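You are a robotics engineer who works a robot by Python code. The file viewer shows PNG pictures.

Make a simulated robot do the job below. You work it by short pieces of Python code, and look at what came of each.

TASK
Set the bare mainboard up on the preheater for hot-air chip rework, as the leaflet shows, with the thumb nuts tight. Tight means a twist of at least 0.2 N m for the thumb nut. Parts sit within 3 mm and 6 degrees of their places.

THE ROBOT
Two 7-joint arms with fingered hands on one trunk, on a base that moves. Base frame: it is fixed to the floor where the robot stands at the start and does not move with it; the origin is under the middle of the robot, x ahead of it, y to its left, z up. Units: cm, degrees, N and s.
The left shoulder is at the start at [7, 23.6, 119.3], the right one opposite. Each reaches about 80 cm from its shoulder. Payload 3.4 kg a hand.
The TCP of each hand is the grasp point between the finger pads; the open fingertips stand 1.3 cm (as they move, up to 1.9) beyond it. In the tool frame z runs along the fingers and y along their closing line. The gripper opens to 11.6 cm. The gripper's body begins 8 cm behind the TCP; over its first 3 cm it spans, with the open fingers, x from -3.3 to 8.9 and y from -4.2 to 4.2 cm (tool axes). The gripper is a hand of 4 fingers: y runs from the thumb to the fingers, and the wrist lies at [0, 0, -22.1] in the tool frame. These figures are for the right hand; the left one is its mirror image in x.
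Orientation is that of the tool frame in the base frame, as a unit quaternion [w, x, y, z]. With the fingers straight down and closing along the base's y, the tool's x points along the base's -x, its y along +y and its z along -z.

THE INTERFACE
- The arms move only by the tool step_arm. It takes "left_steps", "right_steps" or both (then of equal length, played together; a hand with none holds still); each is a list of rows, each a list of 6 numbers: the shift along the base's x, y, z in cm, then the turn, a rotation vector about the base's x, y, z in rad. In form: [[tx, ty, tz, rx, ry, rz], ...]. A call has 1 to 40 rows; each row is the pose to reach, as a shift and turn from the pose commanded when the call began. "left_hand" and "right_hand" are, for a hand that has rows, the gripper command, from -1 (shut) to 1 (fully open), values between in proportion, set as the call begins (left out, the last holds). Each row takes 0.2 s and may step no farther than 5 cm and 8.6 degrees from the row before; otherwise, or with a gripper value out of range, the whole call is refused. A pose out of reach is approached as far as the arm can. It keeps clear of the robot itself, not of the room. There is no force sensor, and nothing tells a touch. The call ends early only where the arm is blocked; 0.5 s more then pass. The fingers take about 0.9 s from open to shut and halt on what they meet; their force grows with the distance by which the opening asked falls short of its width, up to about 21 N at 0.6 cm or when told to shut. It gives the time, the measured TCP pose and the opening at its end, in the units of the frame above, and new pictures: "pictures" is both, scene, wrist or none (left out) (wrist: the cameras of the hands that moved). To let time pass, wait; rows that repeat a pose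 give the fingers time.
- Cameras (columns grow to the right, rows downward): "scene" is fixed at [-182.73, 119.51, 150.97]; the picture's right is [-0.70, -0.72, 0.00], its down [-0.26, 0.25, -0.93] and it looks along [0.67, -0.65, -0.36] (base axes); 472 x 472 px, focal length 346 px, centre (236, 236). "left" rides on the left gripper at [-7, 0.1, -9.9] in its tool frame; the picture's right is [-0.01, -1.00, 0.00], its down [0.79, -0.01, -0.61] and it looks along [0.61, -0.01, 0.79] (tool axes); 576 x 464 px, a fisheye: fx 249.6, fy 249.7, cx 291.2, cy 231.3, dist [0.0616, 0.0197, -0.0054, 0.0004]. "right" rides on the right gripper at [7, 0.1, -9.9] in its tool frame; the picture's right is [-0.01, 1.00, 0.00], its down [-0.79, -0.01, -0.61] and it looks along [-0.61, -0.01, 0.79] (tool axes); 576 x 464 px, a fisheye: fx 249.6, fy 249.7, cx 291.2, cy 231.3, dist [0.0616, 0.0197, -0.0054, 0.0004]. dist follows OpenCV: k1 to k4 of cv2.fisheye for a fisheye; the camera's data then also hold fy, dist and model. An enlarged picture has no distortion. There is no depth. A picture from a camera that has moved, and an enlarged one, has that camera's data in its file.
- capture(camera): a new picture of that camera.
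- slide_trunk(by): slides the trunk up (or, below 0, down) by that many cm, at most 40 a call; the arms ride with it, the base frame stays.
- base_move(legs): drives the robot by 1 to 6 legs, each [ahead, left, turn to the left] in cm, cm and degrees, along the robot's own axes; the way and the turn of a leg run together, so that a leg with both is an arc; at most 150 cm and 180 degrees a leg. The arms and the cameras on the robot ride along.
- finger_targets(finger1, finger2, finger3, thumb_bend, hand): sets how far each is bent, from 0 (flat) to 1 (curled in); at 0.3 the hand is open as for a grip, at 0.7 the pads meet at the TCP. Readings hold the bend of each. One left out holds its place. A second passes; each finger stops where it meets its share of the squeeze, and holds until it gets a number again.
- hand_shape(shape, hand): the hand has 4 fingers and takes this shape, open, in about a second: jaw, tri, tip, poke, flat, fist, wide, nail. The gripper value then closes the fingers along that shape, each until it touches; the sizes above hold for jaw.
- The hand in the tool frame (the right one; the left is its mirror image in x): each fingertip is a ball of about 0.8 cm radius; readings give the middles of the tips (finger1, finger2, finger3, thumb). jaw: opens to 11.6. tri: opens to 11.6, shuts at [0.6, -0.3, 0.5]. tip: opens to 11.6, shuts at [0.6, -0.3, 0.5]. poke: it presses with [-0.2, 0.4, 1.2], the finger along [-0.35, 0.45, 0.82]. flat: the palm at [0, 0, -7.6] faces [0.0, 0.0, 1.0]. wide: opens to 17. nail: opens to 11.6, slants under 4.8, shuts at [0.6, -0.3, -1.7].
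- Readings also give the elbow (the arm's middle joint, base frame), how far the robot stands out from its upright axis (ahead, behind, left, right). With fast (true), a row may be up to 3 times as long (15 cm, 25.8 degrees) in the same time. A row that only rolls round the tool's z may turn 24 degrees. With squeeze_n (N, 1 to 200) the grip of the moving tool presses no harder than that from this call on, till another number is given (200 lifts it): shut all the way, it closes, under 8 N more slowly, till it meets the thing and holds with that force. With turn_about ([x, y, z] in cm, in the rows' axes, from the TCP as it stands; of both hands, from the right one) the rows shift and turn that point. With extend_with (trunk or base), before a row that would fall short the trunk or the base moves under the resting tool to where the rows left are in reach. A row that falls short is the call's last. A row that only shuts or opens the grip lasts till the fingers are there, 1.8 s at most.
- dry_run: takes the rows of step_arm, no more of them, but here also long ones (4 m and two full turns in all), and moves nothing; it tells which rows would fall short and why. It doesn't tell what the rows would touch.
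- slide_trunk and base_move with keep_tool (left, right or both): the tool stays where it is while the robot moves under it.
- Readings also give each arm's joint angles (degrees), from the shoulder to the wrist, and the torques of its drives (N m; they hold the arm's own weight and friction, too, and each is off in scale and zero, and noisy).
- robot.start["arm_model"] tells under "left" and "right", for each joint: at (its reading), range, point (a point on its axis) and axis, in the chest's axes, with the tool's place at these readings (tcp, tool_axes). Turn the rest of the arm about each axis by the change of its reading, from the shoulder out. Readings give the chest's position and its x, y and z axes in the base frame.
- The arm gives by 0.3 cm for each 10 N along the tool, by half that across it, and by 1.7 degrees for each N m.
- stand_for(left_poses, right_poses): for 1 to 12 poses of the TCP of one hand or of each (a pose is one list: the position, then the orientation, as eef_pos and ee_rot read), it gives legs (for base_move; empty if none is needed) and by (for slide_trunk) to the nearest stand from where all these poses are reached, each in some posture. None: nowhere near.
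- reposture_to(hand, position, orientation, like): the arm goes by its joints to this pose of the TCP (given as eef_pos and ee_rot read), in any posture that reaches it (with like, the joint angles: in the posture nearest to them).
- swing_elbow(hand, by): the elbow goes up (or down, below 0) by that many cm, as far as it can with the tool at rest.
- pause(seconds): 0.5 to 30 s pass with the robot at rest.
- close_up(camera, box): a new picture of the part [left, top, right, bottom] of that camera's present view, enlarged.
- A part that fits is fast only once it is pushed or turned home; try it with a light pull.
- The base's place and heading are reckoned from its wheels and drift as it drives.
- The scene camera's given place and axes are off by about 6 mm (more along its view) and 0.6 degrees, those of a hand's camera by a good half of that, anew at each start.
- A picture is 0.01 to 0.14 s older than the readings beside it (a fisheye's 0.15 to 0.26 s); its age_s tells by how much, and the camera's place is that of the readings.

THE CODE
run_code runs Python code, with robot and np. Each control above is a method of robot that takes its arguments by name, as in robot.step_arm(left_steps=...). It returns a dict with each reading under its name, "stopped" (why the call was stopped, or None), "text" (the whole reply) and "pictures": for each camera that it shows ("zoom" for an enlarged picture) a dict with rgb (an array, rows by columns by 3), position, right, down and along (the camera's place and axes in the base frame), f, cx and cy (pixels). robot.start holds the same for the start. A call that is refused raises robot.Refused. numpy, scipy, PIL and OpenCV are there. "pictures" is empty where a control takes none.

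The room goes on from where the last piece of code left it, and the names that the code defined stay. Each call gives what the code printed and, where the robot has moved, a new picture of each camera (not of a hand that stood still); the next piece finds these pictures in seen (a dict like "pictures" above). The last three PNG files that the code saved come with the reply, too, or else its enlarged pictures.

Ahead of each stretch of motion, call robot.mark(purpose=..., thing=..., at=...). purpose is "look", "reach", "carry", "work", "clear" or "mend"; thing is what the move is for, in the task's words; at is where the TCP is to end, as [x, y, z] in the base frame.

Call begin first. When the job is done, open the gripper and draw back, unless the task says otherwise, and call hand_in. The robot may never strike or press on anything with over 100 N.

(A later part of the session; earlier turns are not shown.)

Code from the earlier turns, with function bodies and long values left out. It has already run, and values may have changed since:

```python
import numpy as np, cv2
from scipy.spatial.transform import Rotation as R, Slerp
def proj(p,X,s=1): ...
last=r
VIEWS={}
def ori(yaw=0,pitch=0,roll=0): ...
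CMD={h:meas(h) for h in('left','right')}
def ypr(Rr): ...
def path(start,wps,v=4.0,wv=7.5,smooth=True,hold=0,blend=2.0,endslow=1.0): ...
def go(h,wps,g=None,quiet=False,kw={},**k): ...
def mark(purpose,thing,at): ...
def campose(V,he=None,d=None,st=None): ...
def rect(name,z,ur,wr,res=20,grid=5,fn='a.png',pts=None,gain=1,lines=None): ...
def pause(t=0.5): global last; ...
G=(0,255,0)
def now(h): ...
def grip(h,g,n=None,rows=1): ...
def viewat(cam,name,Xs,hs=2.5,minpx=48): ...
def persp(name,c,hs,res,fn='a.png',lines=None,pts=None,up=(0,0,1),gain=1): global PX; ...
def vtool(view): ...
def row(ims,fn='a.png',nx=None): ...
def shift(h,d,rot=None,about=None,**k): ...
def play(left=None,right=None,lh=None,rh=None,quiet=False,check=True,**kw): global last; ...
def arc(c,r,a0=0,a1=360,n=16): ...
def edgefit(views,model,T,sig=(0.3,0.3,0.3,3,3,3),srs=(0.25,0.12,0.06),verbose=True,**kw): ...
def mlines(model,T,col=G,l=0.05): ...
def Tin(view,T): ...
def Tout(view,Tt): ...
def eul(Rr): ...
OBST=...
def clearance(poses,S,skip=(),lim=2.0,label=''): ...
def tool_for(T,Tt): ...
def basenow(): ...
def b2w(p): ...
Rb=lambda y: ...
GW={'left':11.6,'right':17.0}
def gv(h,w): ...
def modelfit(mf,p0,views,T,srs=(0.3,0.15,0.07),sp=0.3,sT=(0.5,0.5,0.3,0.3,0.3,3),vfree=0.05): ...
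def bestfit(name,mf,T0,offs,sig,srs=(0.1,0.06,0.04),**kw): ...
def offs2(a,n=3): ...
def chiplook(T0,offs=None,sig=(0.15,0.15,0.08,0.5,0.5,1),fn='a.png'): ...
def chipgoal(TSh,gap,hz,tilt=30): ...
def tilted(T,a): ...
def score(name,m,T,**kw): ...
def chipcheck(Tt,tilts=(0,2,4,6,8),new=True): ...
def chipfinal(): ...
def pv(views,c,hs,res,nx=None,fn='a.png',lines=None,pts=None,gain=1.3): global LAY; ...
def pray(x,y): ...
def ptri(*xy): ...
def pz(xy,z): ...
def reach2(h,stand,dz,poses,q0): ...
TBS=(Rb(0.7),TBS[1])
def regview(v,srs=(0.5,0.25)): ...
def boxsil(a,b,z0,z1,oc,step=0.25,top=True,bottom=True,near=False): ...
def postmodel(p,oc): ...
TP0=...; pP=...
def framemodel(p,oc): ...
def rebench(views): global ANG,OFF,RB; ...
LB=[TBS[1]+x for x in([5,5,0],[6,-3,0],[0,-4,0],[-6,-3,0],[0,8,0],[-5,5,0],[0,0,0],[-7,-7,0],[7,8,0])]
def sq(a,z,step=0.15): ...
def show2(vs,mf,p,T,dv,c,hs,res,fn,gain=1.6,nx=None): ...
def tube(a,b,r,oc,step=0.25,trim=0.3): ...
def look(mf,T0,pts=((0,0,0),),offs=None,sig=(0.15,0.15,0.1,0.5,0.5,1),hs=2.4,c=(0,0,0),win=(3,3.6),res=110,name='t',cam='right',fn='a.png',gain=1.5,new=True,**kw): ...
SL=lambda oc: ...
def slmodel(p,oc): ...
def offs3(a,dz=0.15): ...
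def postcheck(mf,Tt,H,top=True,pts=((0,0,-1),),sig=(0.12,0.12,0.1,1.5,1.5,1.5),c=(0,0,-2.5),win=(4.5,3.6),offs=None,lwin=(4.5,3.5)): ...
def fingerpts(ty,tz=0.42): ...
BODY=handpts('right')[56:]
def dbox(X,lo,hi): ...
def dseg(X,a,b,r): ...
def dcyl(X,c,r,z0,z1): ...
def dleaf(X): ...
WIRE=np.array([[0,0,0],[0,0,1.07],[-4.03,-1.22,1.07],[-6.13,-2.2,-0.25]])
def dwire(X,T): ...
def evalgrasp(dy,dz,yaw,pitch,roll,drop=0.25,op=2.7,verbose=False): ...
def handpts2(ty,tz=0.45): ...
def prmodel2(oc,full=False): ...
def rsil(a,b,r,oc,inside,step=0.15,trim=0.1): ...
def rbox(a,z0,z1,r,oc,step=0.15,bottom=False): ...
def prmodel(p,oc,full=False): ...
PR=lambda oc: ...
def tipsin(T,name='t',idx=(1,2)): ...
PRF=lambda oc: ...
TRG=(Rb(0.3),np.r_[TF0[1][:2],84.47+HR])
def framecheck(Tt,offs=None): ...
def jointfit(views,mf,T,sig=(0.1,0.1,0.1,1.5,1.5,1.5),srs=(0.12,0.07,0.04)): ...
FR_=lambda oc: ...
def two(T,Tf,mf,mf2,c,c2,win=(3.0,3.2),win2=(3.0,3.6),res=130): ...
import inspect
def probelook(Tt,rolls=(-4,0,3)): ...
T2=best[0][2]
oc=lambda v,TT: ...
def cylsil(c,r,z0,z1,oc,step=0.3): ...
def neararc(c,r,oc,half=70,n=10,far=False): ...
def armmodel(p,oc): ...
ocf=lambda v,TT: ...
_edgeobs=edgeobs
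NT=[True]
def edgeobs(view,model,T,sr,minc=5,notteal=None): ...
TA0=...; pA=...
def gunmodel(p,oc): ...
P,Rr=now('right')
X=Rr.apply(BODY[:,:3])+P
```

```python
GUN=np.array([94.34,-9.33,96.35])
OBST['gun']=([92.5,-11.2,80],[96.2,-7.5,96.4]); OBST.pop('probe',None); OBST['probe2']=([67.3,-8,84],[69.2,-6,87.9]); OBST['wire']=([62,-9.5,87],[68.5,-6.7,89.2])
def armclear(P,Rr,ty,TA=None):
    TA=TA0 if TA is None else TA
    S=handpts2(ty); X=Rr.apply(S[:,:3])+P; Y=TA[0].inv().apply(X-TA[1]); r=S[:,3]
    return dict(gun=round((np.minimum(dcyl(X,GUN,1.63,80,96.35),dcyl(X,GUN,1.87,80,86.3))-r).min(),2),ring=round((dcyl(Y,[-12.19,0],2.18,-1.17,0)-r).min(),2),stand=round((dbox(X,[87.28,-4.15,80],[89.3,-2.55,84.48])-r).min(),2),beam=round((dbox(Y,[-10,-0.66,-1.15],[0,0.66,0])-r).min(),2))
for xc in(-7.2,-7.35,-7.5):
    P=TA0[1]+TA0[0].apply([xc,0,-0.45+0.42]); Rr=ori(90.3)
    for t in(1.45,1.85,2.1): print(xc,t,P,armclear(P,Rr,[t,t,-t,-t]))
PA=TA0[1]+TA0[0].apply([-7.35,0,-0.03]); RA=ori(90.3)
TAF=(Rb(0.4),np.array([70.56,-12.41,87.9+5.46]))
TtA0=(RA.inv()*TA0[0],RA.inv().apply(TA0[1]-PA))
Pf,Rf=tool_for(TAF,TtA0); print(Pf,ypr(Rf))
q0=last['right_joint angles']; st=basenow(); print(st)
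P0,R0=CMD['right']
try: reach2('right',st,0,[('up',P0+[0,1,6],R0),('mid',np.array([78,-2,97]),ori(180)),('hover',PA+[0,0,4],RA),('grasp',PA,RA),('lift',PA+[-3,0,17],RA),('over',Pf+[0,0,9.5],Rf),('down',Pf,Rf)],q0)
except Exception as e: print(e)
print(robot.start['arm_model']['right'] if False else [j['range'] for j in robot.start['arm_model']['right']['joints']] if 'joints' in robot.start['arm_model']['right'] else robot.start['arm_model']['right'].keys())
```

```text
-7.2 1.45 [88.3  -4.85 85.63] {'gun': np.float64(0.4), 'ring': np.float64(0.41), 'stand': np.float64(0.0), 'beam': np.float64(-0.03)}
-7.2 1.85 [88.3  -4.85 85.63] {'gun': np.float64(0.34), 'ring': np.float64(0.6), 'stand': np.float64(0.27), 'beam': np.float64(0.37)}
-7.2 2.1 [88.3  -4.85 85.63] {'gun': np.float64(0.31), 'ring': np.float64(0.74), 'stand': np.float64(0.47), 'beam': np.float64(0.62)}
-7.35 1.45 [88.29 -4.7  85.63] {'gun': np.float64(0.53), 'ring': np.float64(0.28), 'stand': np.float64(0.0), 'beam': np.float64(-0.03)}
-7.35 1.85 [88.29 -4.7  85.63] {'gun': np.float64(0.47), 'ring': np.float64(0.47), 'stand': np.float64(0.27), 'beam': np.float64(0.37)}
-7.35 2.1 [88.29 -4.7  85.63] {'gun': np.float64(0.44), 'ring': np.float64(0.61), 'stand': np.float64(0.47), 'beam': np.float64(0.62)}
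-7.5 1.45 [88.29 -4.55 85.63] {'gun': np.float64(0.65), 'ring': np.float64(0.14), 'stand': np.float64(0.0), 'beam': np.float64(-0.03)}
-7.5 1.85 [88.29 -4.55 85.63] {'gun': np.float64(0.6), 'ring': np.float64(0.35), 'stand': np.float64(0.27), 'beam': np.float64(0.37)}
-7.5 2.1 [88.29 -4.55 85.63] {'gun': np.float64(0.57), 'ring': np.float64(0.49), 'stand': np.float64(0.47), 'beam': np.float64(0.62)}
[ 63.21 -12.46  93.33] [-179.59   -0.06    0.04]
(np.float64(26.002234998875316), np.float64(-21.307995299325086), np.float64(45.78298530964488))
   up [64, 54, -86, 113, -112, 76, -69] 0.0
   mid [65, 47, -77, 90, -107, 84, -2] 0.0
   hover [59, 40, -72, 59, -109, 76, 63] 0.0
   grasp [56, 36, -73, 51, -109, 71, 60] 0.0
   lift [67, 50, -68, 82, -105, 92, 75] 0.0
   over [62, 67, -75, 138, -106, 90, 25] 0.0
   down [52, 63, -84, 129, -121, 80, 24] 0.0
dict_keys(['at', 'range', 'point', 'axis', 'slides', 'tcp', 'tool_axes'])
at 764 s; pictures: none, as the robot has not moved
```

```python
print(robot.start['arm_model']['right']['range'])
P0,R0=CMD['right']
wps=[(P0+[0,0.9,0.3],R0),(P0+[0.2,1.6,3.2],R0)]
ps=path(CMD['right'],wps,v=1.5,blend=0.5)
S=handpts2([2.05,2.05,-2.05,-2.05]); Wp=T2[0].apply(WIRE)+T2[1]
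print([round((np.minimum(dseg(r.apply(S[:,:3])+p,Wp[1],Wp[2],0.2),dseg(r.apply(S[:,:3])+p,Wp[0],Wp[1],0.2))-S[:,3]).min(),2) for p,r in [CMD['right']]+ps])
clearance(ps,S,skip=('wire',),lim=1)
mark('clear','probe',ps[-1][0])
play(right=ps)
T2=probelook(Tin('t',T2) if False else (now('right')[1].inv()*R.identity(),now('right')[1].inv().apply(TRG[1]+[0,0,0.02]-now('right')[0])),rolls=(0,2))
```

```text
[[-66.0, 170.0], [-23.0, 147.0], [-147.0, 147.0], [2.0, 144.0], [-164.0, 164.0], [-115.0, 115.0], [-172.0, 172.0]]
[np.float64(-0.12), np.float64(0.15), np.float64(0.77), np.float64(1.6), np.float64(2.32), np.float64(2.56)]
 clearances (cm,row): {'railL': (0.52, 0), 'nFL': (0.22, 0), 'probe2': (0.5, 0)}
t=765.3 right: p=[68.58 -3.92 92.24] ypr=[-94.42  -4.69  -0.55] dcmd=[-0.03 -0.24 -0.11] drot=[ 0.   -0.14 -0.12] w=2.55 q=[61.0, 52.7, -87.3, 110.1, -115.1, 72.5, -69.5] tq=[10.87, 1.7, 5.82, 1.45, 0.15, -0.15, -0.18] stop=None
objfit 9/9 rms 0.003
t offset [-0.04 -0.17  0.06] [ 0.85  0.18 -0.23]
objfit 23/23 rms 0.013
tl offset [ 0.06 -0.02  0.05] [ 0.67  0.   -0.02]
155 top [68.22 -6.91 87.8 ] [ 2.88 -0.02 -0.14] bottom rel [-0.01 -0.03 -0.03]
122 top [68.22 -6.92 87.62] [ 2.53 -0.07  0.61] bottom rel [-0.01  0.   -0.21]
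106 top [68.22 -6.92 87.78] [ 2.31 -0.21  1.86] bottom rel [-0.01  0.08 -0.05]
tips in part frame [[2.27, 1.02, 3.57], [-1.83, 1.58, 3.78]]
at 765 s; pictures: scene, right, a.png
```

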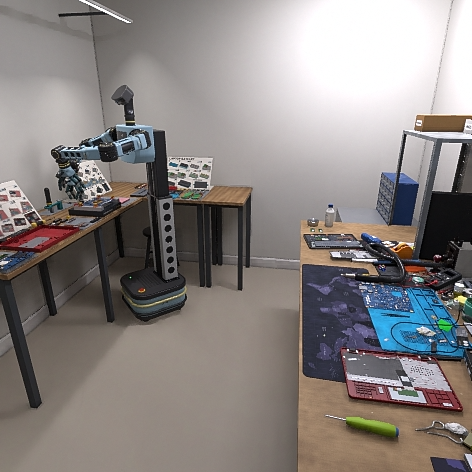

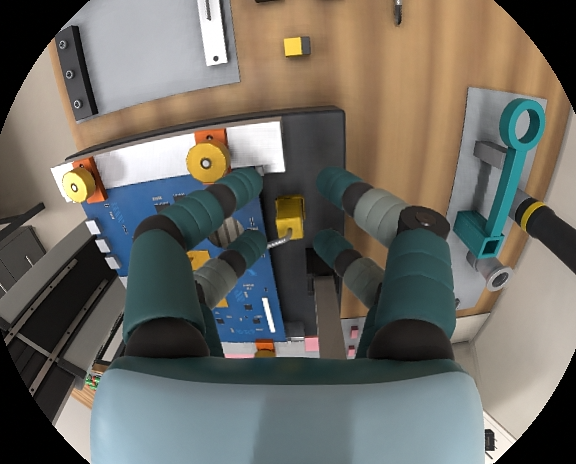

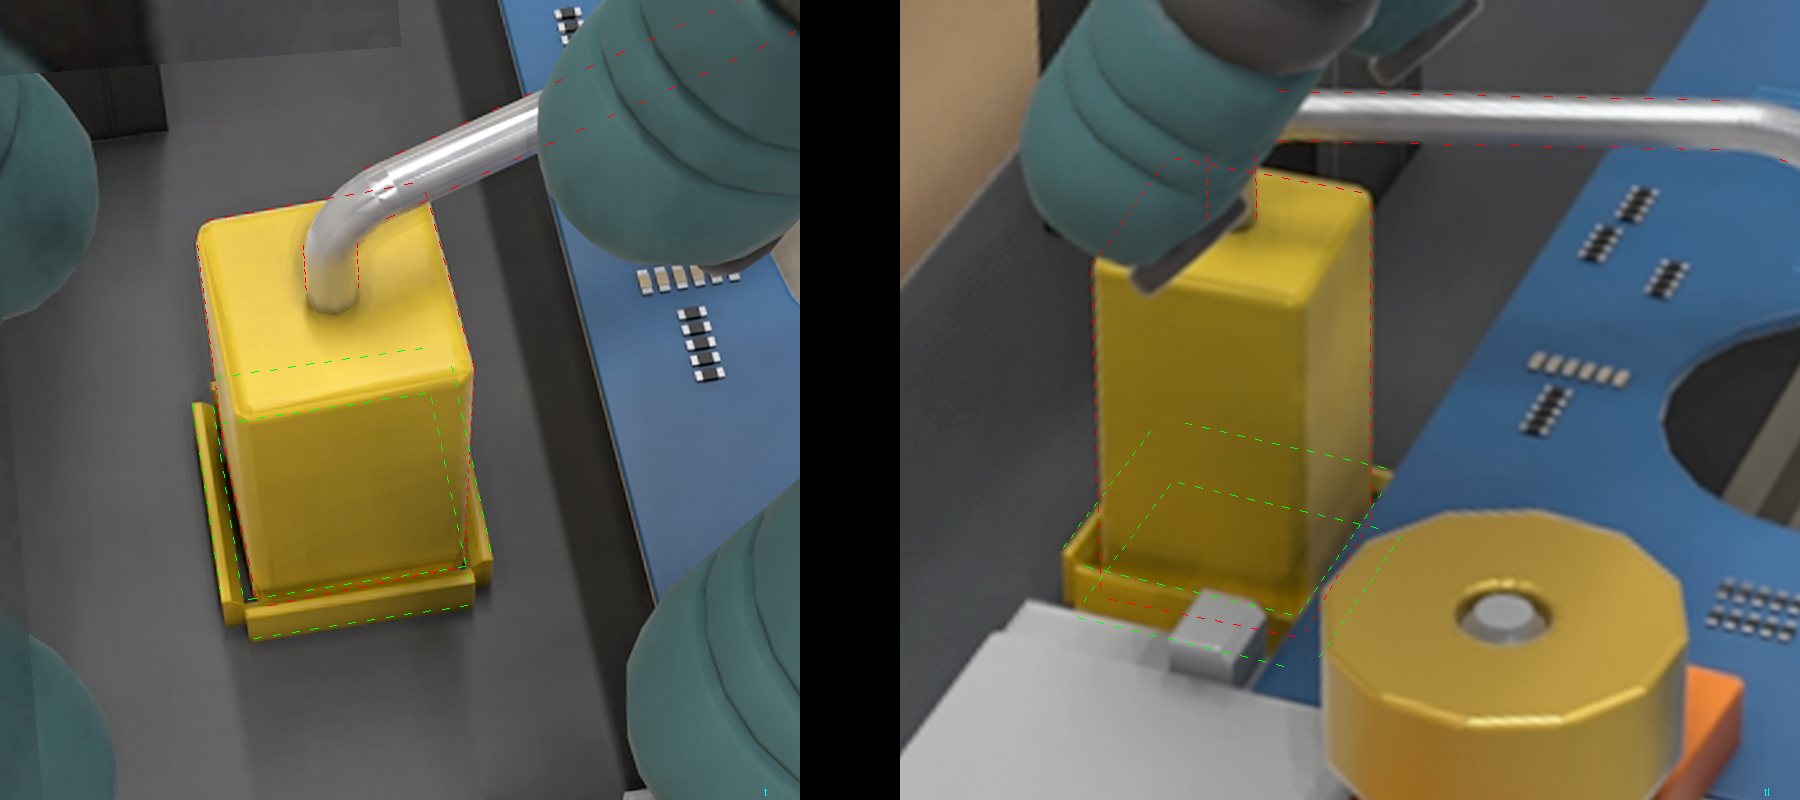

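```python
TPR=T2
PA=TA0[1]+TA0[0].apply([-7.33,0,0.0]); RA=ori(90.3)
wps=[(np.array([72,-2.5,95.]),ori(240,-3)),(np.array([79,-2,96.]),ori(170)),(np.array([86.5,-3.6,93.]),ori(105)),(PA+[0,0,3.0],RA)]
ps=path(CMD['right'],wps,v=4,wv=8.2)
S=handpts2([2.05,2.05,-2.05,-2.05]); clearance(ps,S,skip=('gun',),lim=2.5)
print(min(armclear(p,r,[2.05,2.05,-2.05,-2.05])['gun'] for p,r in ps),len(ps))
print([float(armclear(p,r,[2.05,2.05,-2.05,-2.05])['gun']) for p,r in ps])
```

```text
clearances (cm,row): {'wire': (2.1, 0), 'tealB': (1.94, 23), 'tealR': (1.42, 23)}
0.43 24
[18.63, 18.14, 17.12, 16.06, 15.29, 14.65, 14.07, 13.57, 13.16, 12.85, 12.0, 11.12, 10.32, 9.53, 8.8, 7.93, 7.2, 6.62, 5.96, 4.65, 3.45, 1.81, 0.76, 0.43]
at 765 s; pictures: none, as the robot has not moved
```

```python
wps[-1]=(PA+[0,0.3,3.0],RA); ps=path(CMD['right'],wps,v=4,wv=8.2)
mark('reach','teal arm',PA)
play(right=ps,rh=gv('right',2.4))
def armlook(T0,name='t',left=False,win=(9,5),res=60,c=(-5.5,0,0),sig=(0.15,0.15,0.1,1,1,1),fn='a.png',off=0.12):
    viewat('right',name,[T0[1]+T0[0].apply(p) for p in[(0,0,0),(0,0,-3),(-3.5,0,0),(-7,0,0),(-10,0,0),(-12.2,0,0)]],hs=2.5,minpx=30)
    NT[0]=False
    try: T,m=bestfit(name,lambda oc:armmodel(pA,oc),T0,offs3(off,off),sig)
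    finally: NT[0]=True
    if fn: persp(name,T[1]+T[0].apply(c),win,res,fn=fn,gain=1.2,lines=mlines(m,T,col=(255,0,0),l=0.05))
    return T
TA1=armlook(TA0); print(TA1[1]-TA0[1]); tipsin(TA1,idx=(0,1,2,3))
```

```text
t=770.7 right: p=[88.27 -4.54 88.56] ypr=[90.48 -0.    0.26] dcmd=[-0.02 -0.13 -0.1 ] drot=[-0.    0.26  0.18] w=2.54 q=[57.2, 39.8, -70.5, 58.5, -109.8, 75.1, 62.5] tq=[13.81, 2.86, 5.05, 1.14, 0.16, -0.02, -0.12] stop=None
fit score 142 / 198 [ 88.44 -12.3   85.66] [-90.08  -0.36  -0.01] in tool [7.73 0.1  2.88]
[ 0.11 -0.25  0.01]
tips in part frame [[-5.78, -2.0, 2.4], [-9.58, -2.05, 2.5], [-9.61, 1.99, 2.58], [-5.96, 2.1, 2.53]]
at 771 s; pictures: scene, right, a.png
```

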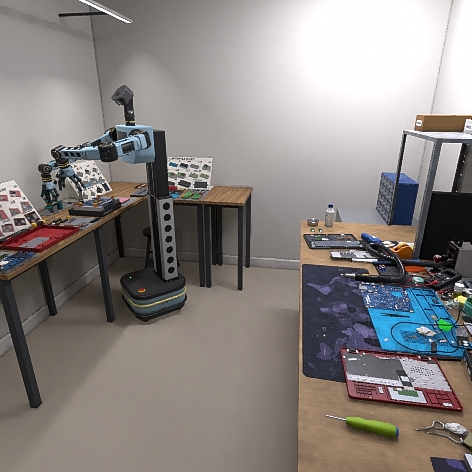

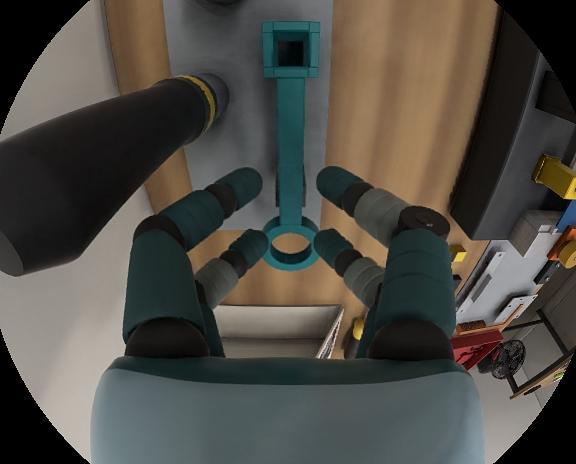

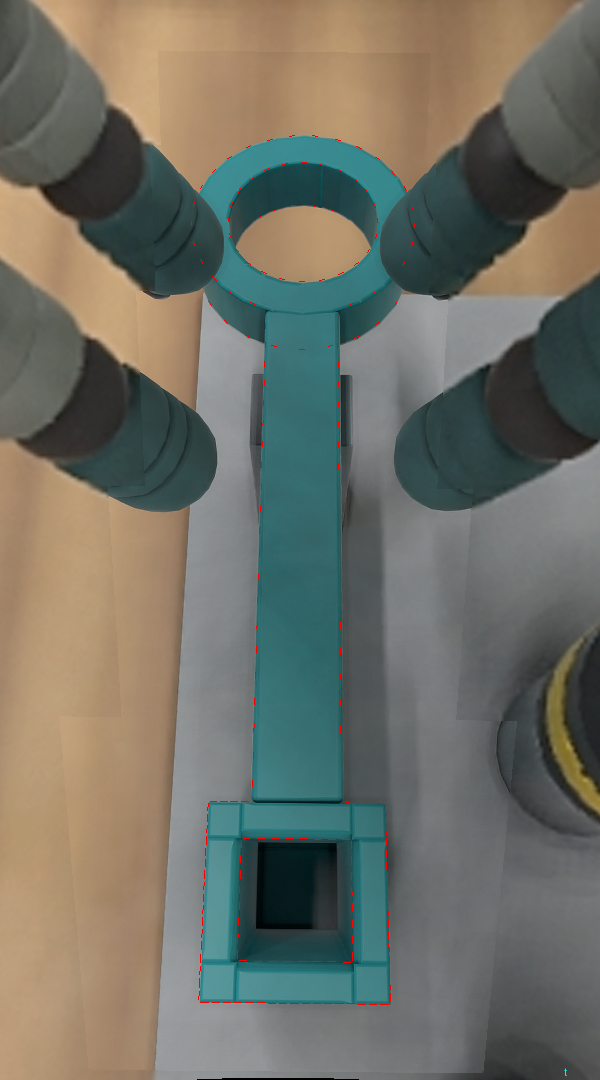

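```python
Pn,Rn=vtool('t')
Pg=TA1[1]+TA1[0].apply([-7.33,0,-0.05]); Rg=ori(90+eul(TA1[0])[0]+90)
d=Pg-Pn; print(d,ypr(Rn),ypr(Rg))
tg=(CMD['right'][0]+d,R.from_rotvec((Rg*Rn.inv()).as_rotvec()*[0.7,0.7,1])*CMD['right'][1])
go('right',[(tg[0]+[0,0,1.6],tg[1]),tg],v=1.5,blend=0.5)
TA2=armlook(TA1,off=0.08); tipsin(TA2,idx=(0,1,2,3))
```

```text
[-0.05 -0.4  -2.97] [90.41 -0.01  0.26] [89.92 -0.    0.  ]
t=772.2 right: p=[88.28 -4.86 85.53] ypr=[89.97  0.15 -0.05] dcmd=[ 0.03 -0.04 -0.16] drot=[0.15 0.13 0.16] w=2.54 q=[55.2, 37.3, -71.1, 53.6, -110.4, 71.2, 61.1] tq=[12.93, 2.82, 4.47, 0.88, -0.01, -0.15, -0.15] stop=None
fit score 162 / 198 [ 88.52 -12.09  85.55] [-89.68  -0.14   0.05] in tool [7.32 0.01 0.05]
tips in part frame [[-5.42, -2.02, -0.45], [-9.3, -1.96, -0.47], [-9.19, 2.03, -0.26], [-5.53, 2.09, -0.31]]
at 772 s; pictures: scene, right, a.png
```

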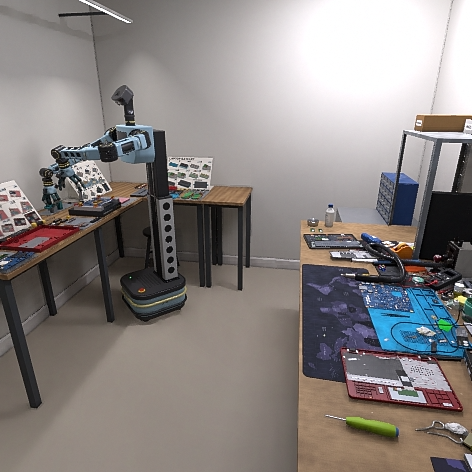

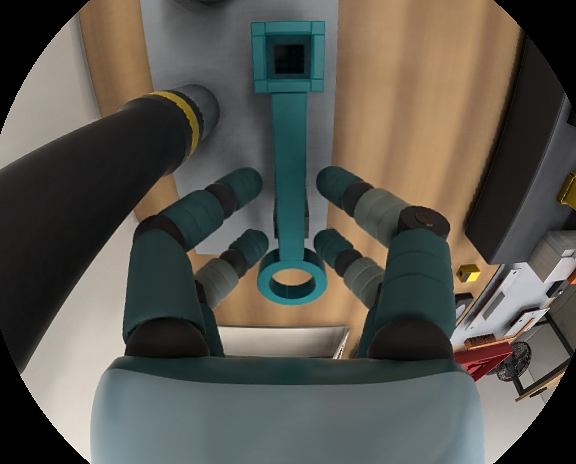

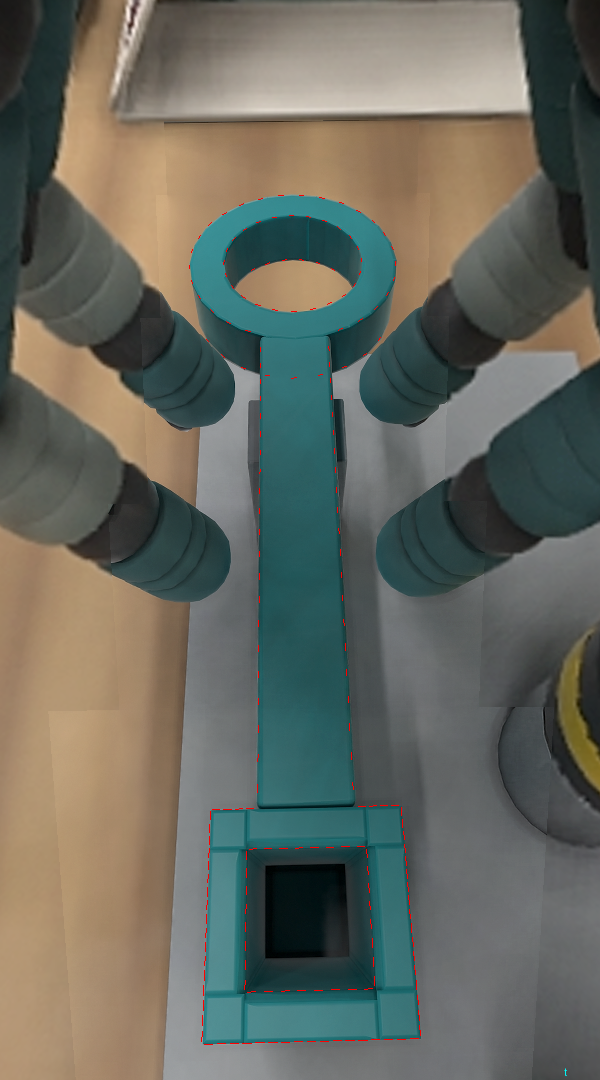

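```python
P0,R0=CMD['right']; P1=P0+[0,0,-0.13]
play(right=[(P1,R0)],quiet=True)
grip('right',-1,10); pause(0.7); print(last['right_fingertips'],last['right_gripper_width'])
TA2=armlook(TA2,off=0.06,fn=None); tipsin(TA2,idx=(0,1,2,3)); TtA=Tin('t',TA2); print(TtA[1],eul(TtA[0]))
mark('carry','teal arm',Pf)
go('right',[(P1+[0,0,1.5],R0)],v=1.0)
TA3=armlook(Tout(now('right'),TtA),off=0.08); tipsin(TA3,idx=(0,1,2,3)); TtA=Tin('t',TA3); print(TtA[1],eul(TtA[0]),last['right_fingertips'])
```

```text
grip 1.33 [[1.89, 1.3, 0.42], [-1.88, 1.24, 0.39], [-1.91, -1.14, 0.36], [1.78, -1.31, 0.31]] [0.68, 0.67, 0.67, 0.65] None
[[1.89, 1.3, 0.42], [-1.88, 1.24, 0.39], [-1.91, -1.14, 0.36], [1.78, -1.31, 0.31]] 1.33
fit score 150 / 198 [ 88.51 -12.14  85.73] [-89.1   -0.06   0.22] in tool [ 7.36 -0.13 -0.27]
tips in part frame [[-5.5, -1.34, -0.67], [-9.27, -1.22, -0.62], [-9.26, 1.16, -0.6], [-5.56, 1.27, -0.56]]
[ 7.36 -0.13 -0.27] [  -0.97    0.22 -179.89]
t=777.0 right: p=[88.29 -4.98 87.07] ypr=[89.97  0.15 -0.05] dcmd=[ 0.05 -0.16  0.01] drot=[0.15 0.13 0.16] w=1.33 q=[55.8, 39.5, -70.9, 57.6, -110.3, 72.9, 62.7] tq=[14.03, 4.17, 5.08, 1.61, -0.04, 0.08, -0.07] stop=None
fit score 146 / 198 [ 88.51 -12.22  87.25] [-89.14  -0.02   0.24] in tool [ 7.36 -0.13 -0.28]
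tips in part frame [[-5.5, -1.34, -0.68], [-9.27, -1.22, -0.63], [-9.26, 1.16, -0.61], [-5.56, 1.27, -0.57]]
[ 7.36 -0.13 -0.28] [  -0.92    0.24 -179.88] [[1.89, 1.3, 0.42], [-1.88, 1.24, 0.39], [-1.91, -1.14, 0.36], [1.78, -1.31, 0.31]]
at 777 s; pictures: scene, right, a.png
```

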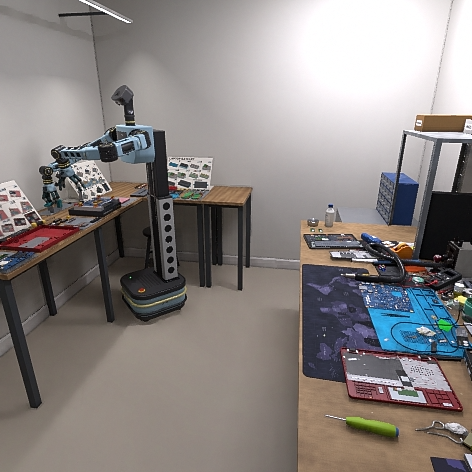

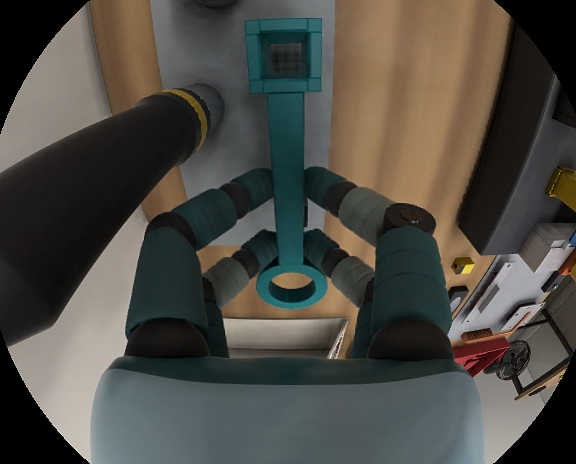

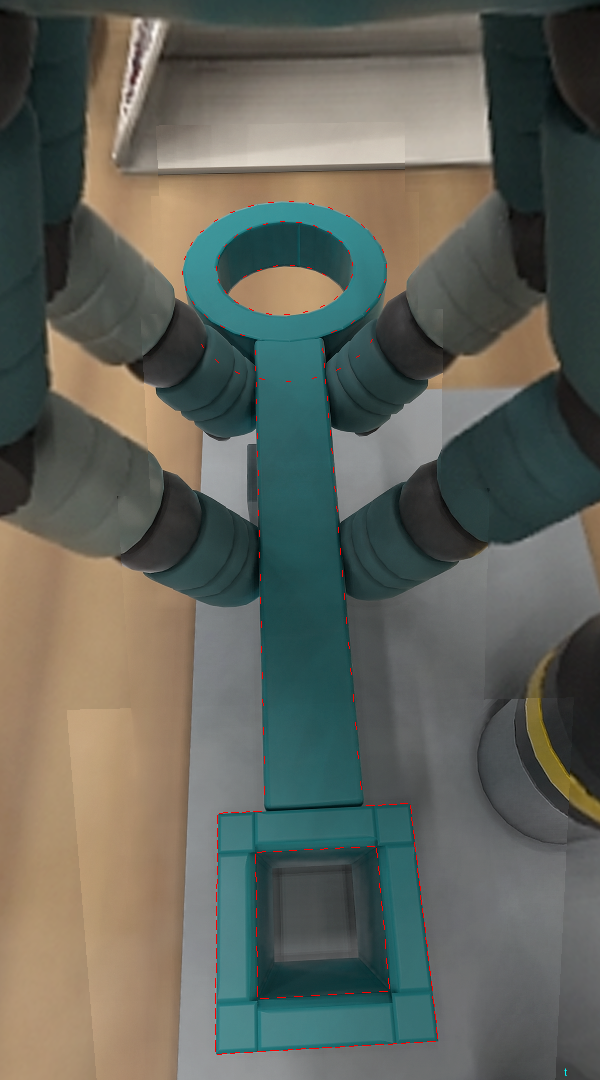

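```python
TAF=(Rb(0.4),np.array([70.56,-12.41,87.9+5.46]))
Th=(TAF[0],np.array([70.56,-12.41,95.92+0.9+5.46])); Ph,Rh=tool_for(Th,TtA); print(Ph,ypr(Rh))
wps=[(np.array([86.3,-4.6,91.]),ori(90)),(np.array([80,-4.5,99.]),ori(108)),(np.array([70,-8,103.3]),ori(150)),(Ph+[0.8,0.5,0.7],ori(176)),(Ph,Rh)]
ps=path(CMD['right'],wps,v=3.2,wv=6)
AP=np.array([[x,y,z,0.02] for x in(-1.31,0,1.31) for y in(-1.31,0,1.31) for z in(0,-2.7,-5.46)]+[[x,0,-0.6,0.9] for x in range(-10,-1)]+[[-12.19+1.6*np.cos(a),1.6*np.sin(a),-0.6,0.85] for a in np.linspace(0,6.28,10)])
APt=np.c_[TtA[0].apply(AP[:,:3])+TtA[1],AP[:,3]]
clearance(ps,APt,skip=('tealS','tealB','tealR','table'),lim=3); clearance(ps,handpts2([1.3,1.3,-1.3,-1.3]),skip=('tealS','tealB','tealR','gun'),lim=3)
print([round(float((dbox(r.apply(APt[:,:3])+p,*OBST['post'])-APt[:,3]).min()),1) for p,r in ps])
mark('carry','teal arm',tool_for(TAF,TtA)[0])
play(right=ps)
```

```text
[ 63.2  -12.47 102.03] [179.48   0.24   0.13]
 clearances (cm,row): {'nozzle': (2.14, 0), 'post': (0.85, 18)}
 clearances (cm,row): {}
[15.3, 14.3, 13.0, 11.6, 10.3, 9.1, 8.4, 7.6, 6.8, 5.9, 5.2, 4.4, 3.8, 3.0, 2.2, 1.8, 1.5, 1.1, 0.8]
t=781.4 right: p=[ 63.16 -12.64 102.05] ypr=[179.61   0.29   0.15] dcmd=[-0.03 -0.17  0.02] drot=[-0.02  0.05  0.13] w=1.33 q=[58.9, 67.4, -74.2, 138.0, -107.3, 89.8, 25.4] tq=[7.59, 2.45, 5.0, 1.33, -0.1, -0.08, -0.14] stop=None
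at 781 s; pictures: scene, right
```

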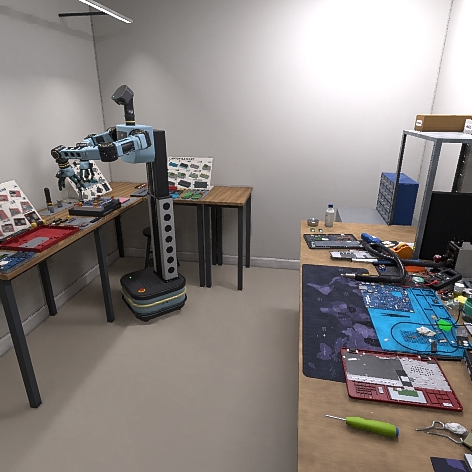

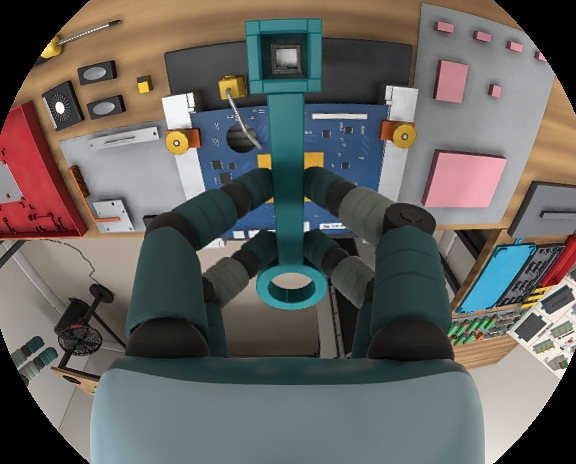

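```python
def armcheck(Tt,fn='a.png',post=True):
    T0=Tout(now('right'),Tt)
    viewat('right','t',[T0[1]+T0[0].apply(p) for p in[(0,0,0),(-3.5,0,0),(-7,0,0),(-12.2,0,0)]]+[TBS[1]+x for x in([5,5,0],[6,-3,0],[5,-7,0],[0,8,0],[0,-8,0],[7,8,0],[6,-8,0],[-5,5,0],[-5,-5,0])],hs=2.3,minpx=28)
    V=VIEWS['t']; full=V['full']; uv=proj(full,b2w(T0[1]+T0[0].apply([0,0,-4]))); s=26
    V['tiles'].append(robot.close_up(camera='right',box=[uv[0]-s,uv[1]-s,uv[0]+s,uv[1]+s])['pictures']['zoom'])
    Tb=regview('t')
    NT[0]=False
    try: T,m=bestfit('t',lambda oc:armmodel(pA,oc),Tout('t',Tt),offs3(0.04,0.06),(0.1,0.1,0.1,1,1,1))
    finally: NT[0]=True
    b=T[1]+T[0].apply([0,0,-pA[2]]); print('>>> bottom rel. post top',b-TP0[1],'top rel',T[1]-TP0[1],'rot',eul(TP0[0].inv()*T[0]))
    return T,m
TA3,m=armcheck(TtA); print(Tin('t',TA3)[1],eul(Tin('t',TA3)[0]))
a_,c_,cz_=pP[:3]; print(pP)
sqr=lambda a,z:np.array([[a,a,z],[a,-a,z],[-a,-a,z],[-a,a,z],[a,a,z]])
L=[(TP0[0].apply(sqr(a_-c_,0))+TP0[1],G),(TP0[0].apply(sqr(a_,-cz_))+TP0[1],G),(TA3[0].apply(sqr(pA[1],-pA[2]))+TA3[1],(255,0,0))]
row([rect('t',95.92,(69,72.1),(-13.95,-10.85),260,grid=0,fn=None,gain=1.3),rect('t',95.92,(69,72.1),(-13.95,-10.85),260,grid=0,fn=None,gain=1.3,lines=L)])
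```

```text
objfit 13/13 rms 0.005
t offset [-0.05 -0.18 -0.06] [ 1.06  0.11 -0.06]
fit score 141 / 198 [ 70.61 -12.34 102.23] [0.23 0.3  0.15] in tool [ 7.35 -0.12 -0.26]
>>> bottom rel. post top [0.02 0.08 0.84] top rel [0.05 0.07 6.31] rot [-0.18  0.28  0.08]
[ 7.35 -0.12 -0.26] [  -0.88    0.07 -179.69]
[ 0.79  0.19  0.13 11.47]
at 781 s; pictures: a.png
```

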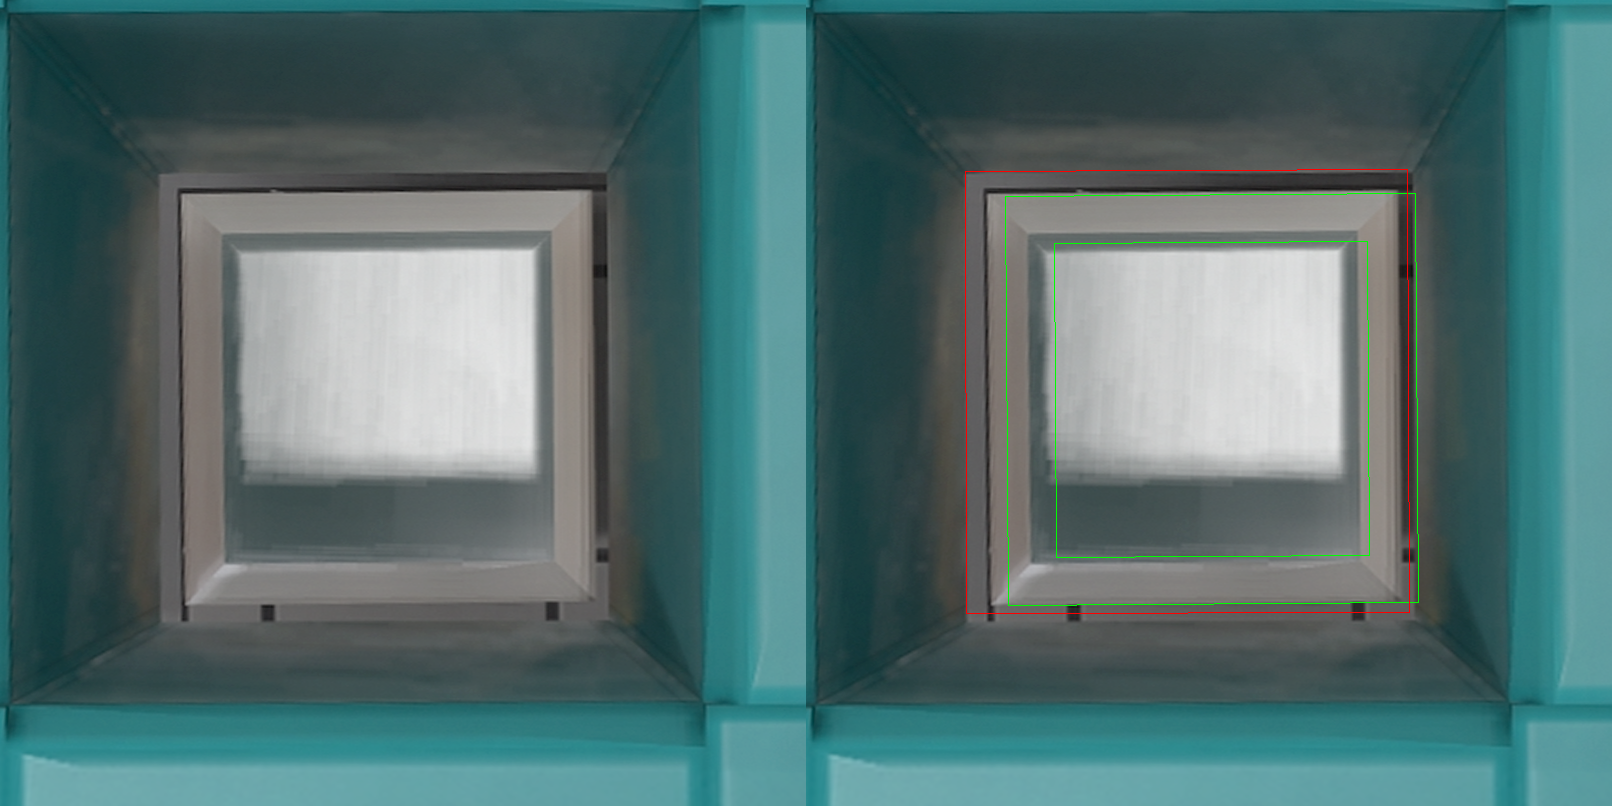

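```python
TtA=Tin('t',TA3)
bot=TA3[1]+TA3[0].apply([0,0,-pA[2]])
tg=shift('right',[-0.01,-0.01,-2.5],rot=[-0.05,-0.2,0.25],about=bot)
go('right',[tg],v=0.6)
TA4,m=armcheck(TtA); print(Tin('t',TA4)[1],eul(Tin('t',TA4)[0]),last['right_fingertips'])
def boreview(T,z=95.92):
    row([rect('t',z,(69,72.1),(-13.95,-10.85),200,grid=0,fn=None,gain=1.3),persp('t',T[1]+T[0].apply([-5,0,0]),(7,5),44,fn=None,gain=1.2,lines=mlines(m,T,col=(255,0,0),l=0.05))])
boreview(TA4)
```

```text
t=783.2 right: p=[ 63.23 -12.61  99.6 ] ypr=[179.61   0.29   0.15] dcmd=[ 0.06 -0.11  0.1 ] drot=[ 0.03  0.25 -0.12] w=1.28 q=[56.1, 66.7, -76.5, 136.2, -111.7, 87.1, 24.9] tq=[7.7, 2.92, 4.81, 1.42, 0.01, -0.22, -0.09] stop=None
objfit 10/10 rms 0.003
t offset [0.02 0.06 0.06] [ 0.69  0.05 -0.05]
fit score 146 / 198 [ 70.52 -12.31  99.8 ] [ 0.36 -0.25 -0.48] in tool [ 7.35 -0.18 -0.3 ]
>>> bottom rel. post top [-0.02  0.06 -1.59] top rel [-0.04  0.1   3.88] rot [-0.04 -0.26 -0.55]
[ 7.35 -0.18 -0.3 ] [ -0.94   0.38 179.7 ] [[1.95, 1.07, 0.35], [-1.84, 1.06, 0.37], [-1.87, -1.08, 0.43], [1.86, -1.16, 0.31]]
at 783 s; pictures: scene, right, a.png
```

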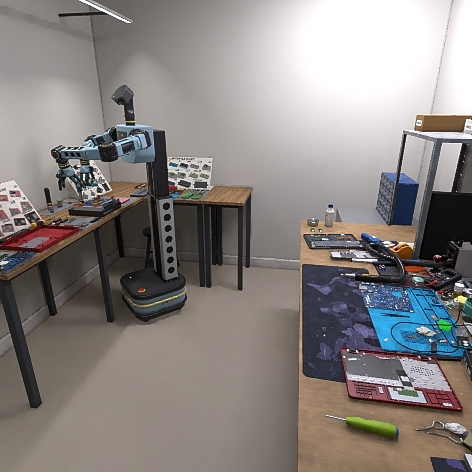

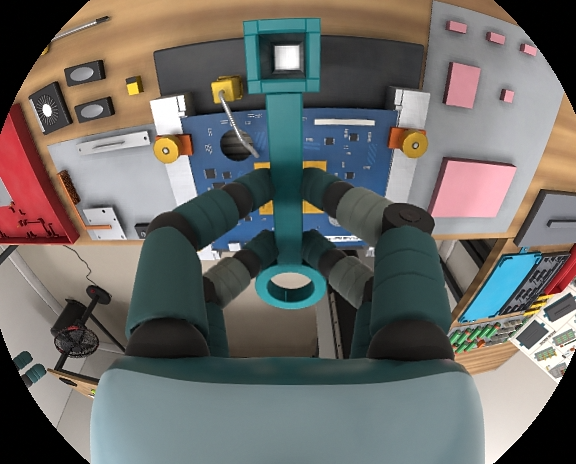

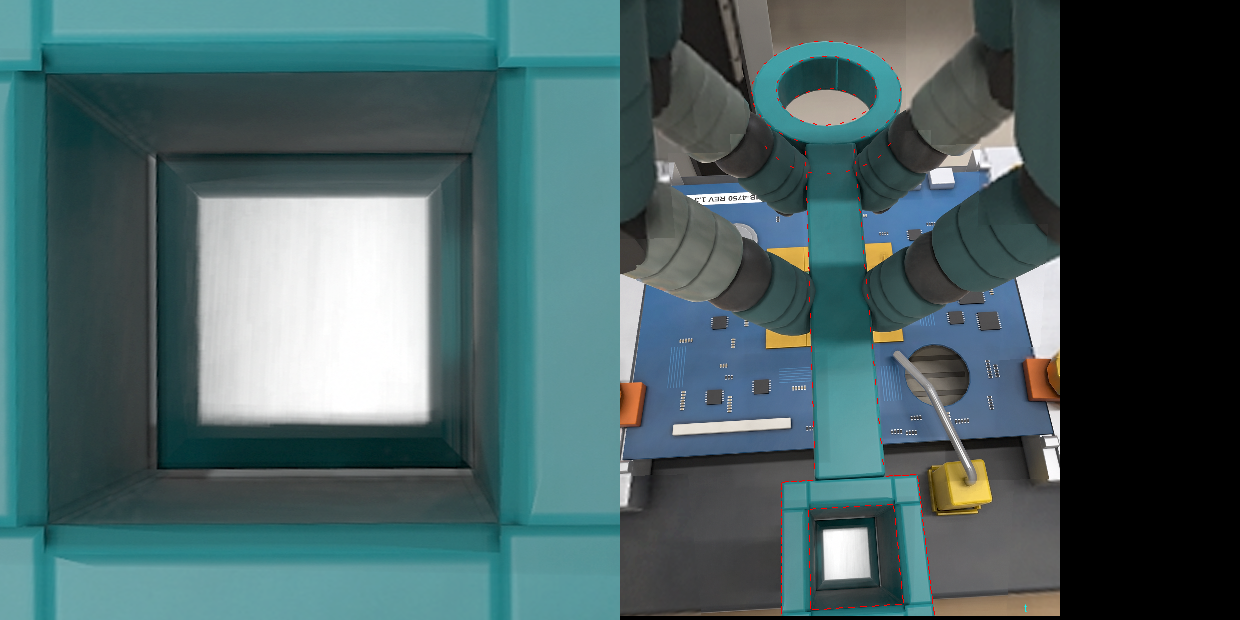

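```python
TtA=Tin('t',TA4)
bot=TA4[1]+TA4[0].apply([0,0,-4.6])
tg=shift('right',[0.02,-0.04,-3.6],rot=[0.3,0.1,0],about=bot)
go('right',[tg],v=0.7)
TA5,m=armcheck(TtA); print(Tin('t',TA5)[1],eul(Tin('t',TA5)[0]),last['right_fingertips'])
boreview(TA5)
```

```text
t=785.1 right: p=[ 63.15 -12.59  96.06] ypr=[179.5    0.29   0.15] dcmd=[-0.05 -0.02  0.14] drot=[-0.27  0.15 -0.23] w=1.27 q=[52.2, 65.4, -79.5, 133.0, -117.6, 83.1, 24.3] tq=[7.56, 2.82, 4.54, 2.46, 0.12, -0.18, -0.17] stop=None
objfit 11/11 rms 0.005
t offset [-0.02  0.01 -0.15] [ 0.76 -0.    0.12]
fit score 135 / 198 [ 70.55 -12.39  96.28] [ 0.13 -0.27 -0.41] in tool [ 7.36 -0.15 -0.31]
>>> bottom rel. post top [ 0.01 -0.01 -5.12] top rel [-0.02  0.03  0.36] rot [-0.27 -0.28 -0.48]
[ 7.36 -0.15 -0.31] [ -0.65   0.5  179.67] [[1.95, 1.07, 0.35], [-1.87, 1.07, 0.29], [-1.87, -1.08, 0.43], [1.86, -1.16, 0.31]]
at 785 s; pictures: scene, right, a.png
```

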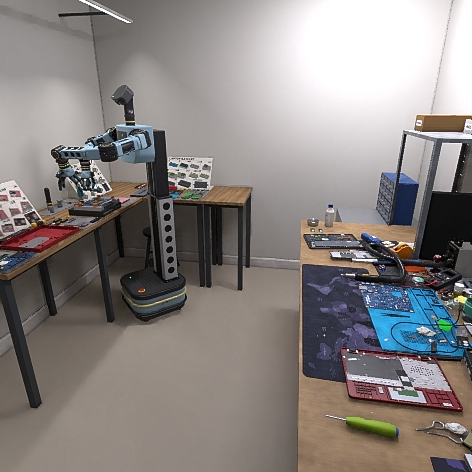

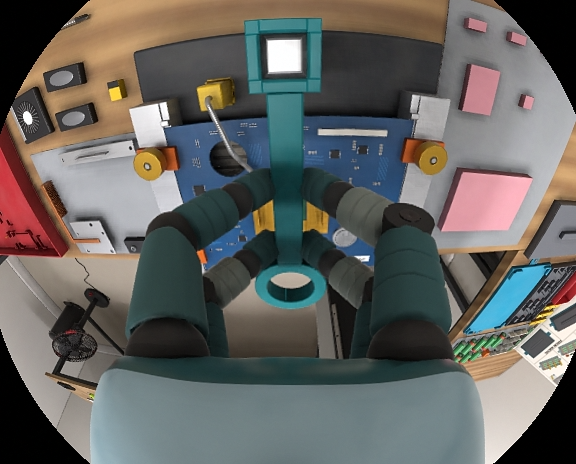

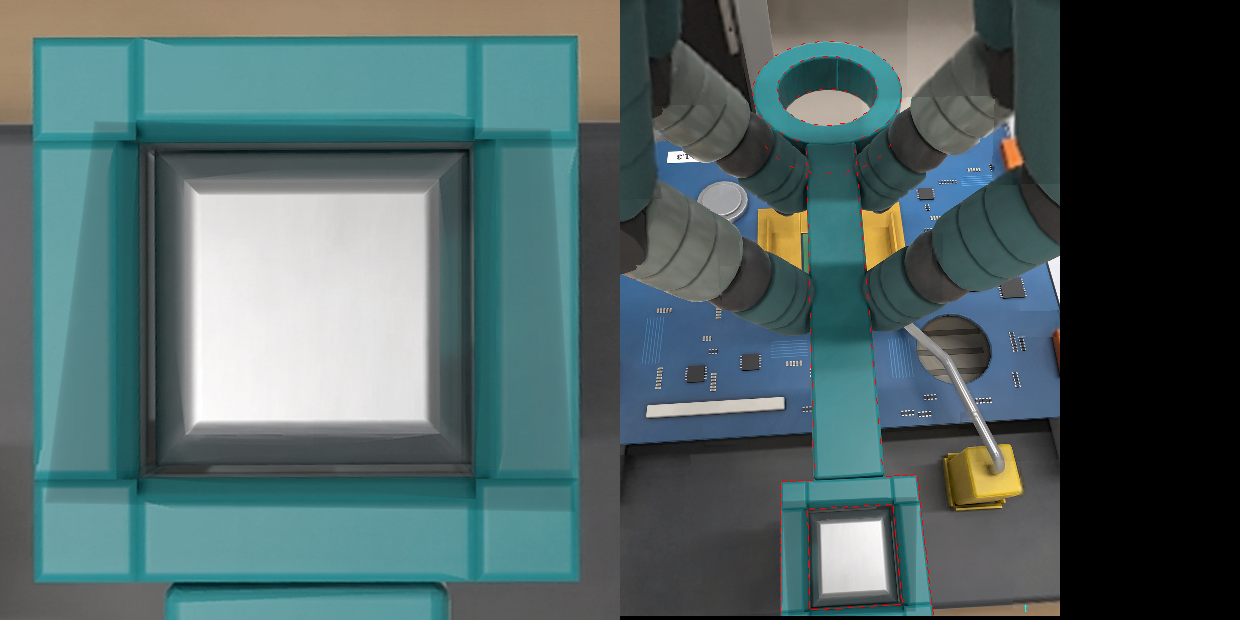

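```python
TtA=Tin('t',TA5)
tg=shift('right',[0.01,-0.01,-2.98],rot=[0.1,0.05,0.2],about=TA5[1]-[0,0,2.5])
go('right',[tg],v=0.7,endslow=1.5)
TA6,m=armcheck(TtA); print(Tin('t',TA6)[1],eul(Tin('t',TA6)[0]),last['right_fingertips'])
viewat('left','tl',[[70.56,-12.41,z] for z in(86,88,91,95)]+[[58.4,-12.4,93],[64,-12.4,93]]+LB[:6],hs=2.6,minpx=24); regview('tl')
pv(['tl'],[65,-12.4,90.5],(6.5,10),70,lines=lambda v:mlines(armmodel(pA,ocf(v,TA6)),TA6,col=(255,0,0)))
```

```text
t=786.8 right: p=[ 63.2  -12.78  93.17] ypr=[-179.89    0.15   -0.29] dcmd=[-0.01 -0.17  0.23] drot=[ 0.06 -0.04  0.18] w=1.23 q=[49.3, 64.4, -81.6, 130.1, -121.9, 79.4, 23.4] tq=[4.94, 3.08, 2.39, 1.96, 0.45, -0.29, -0.11] stop=None
objfit 6/7 rms 0.008
t offset [ 0.08  0.01 -0.14] [ 0.58 -0.26  0.44]
fit score 125 / 198 [ 70.54 -12.41  93.46] [ 0.92 -0.29 -0.03] in tool [ 7.36 -0.18 -0.3 ]
>>> bottom rel. post top [ 0.01 -0.   -7.93] top rel [-0.02  0.   -2.46] rot [ 0.52 -0.31 -0.1 ]
[ 7.36 -0.18 -0.3 ] [ -0.95   0.53 179.64] [[1.84, 1.06, 0.37], [-1.87, 1.07, 0.29], [-1.9, -1.09, 0.25], [1.86, -1.16, 0.31]]
objfit 23/23 rms 0.013
tl offset [ 0.06 -0.03  0.04] [ 0.67  0.   -0.01]
at 787 s; pictures: scene, right, a.png
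```

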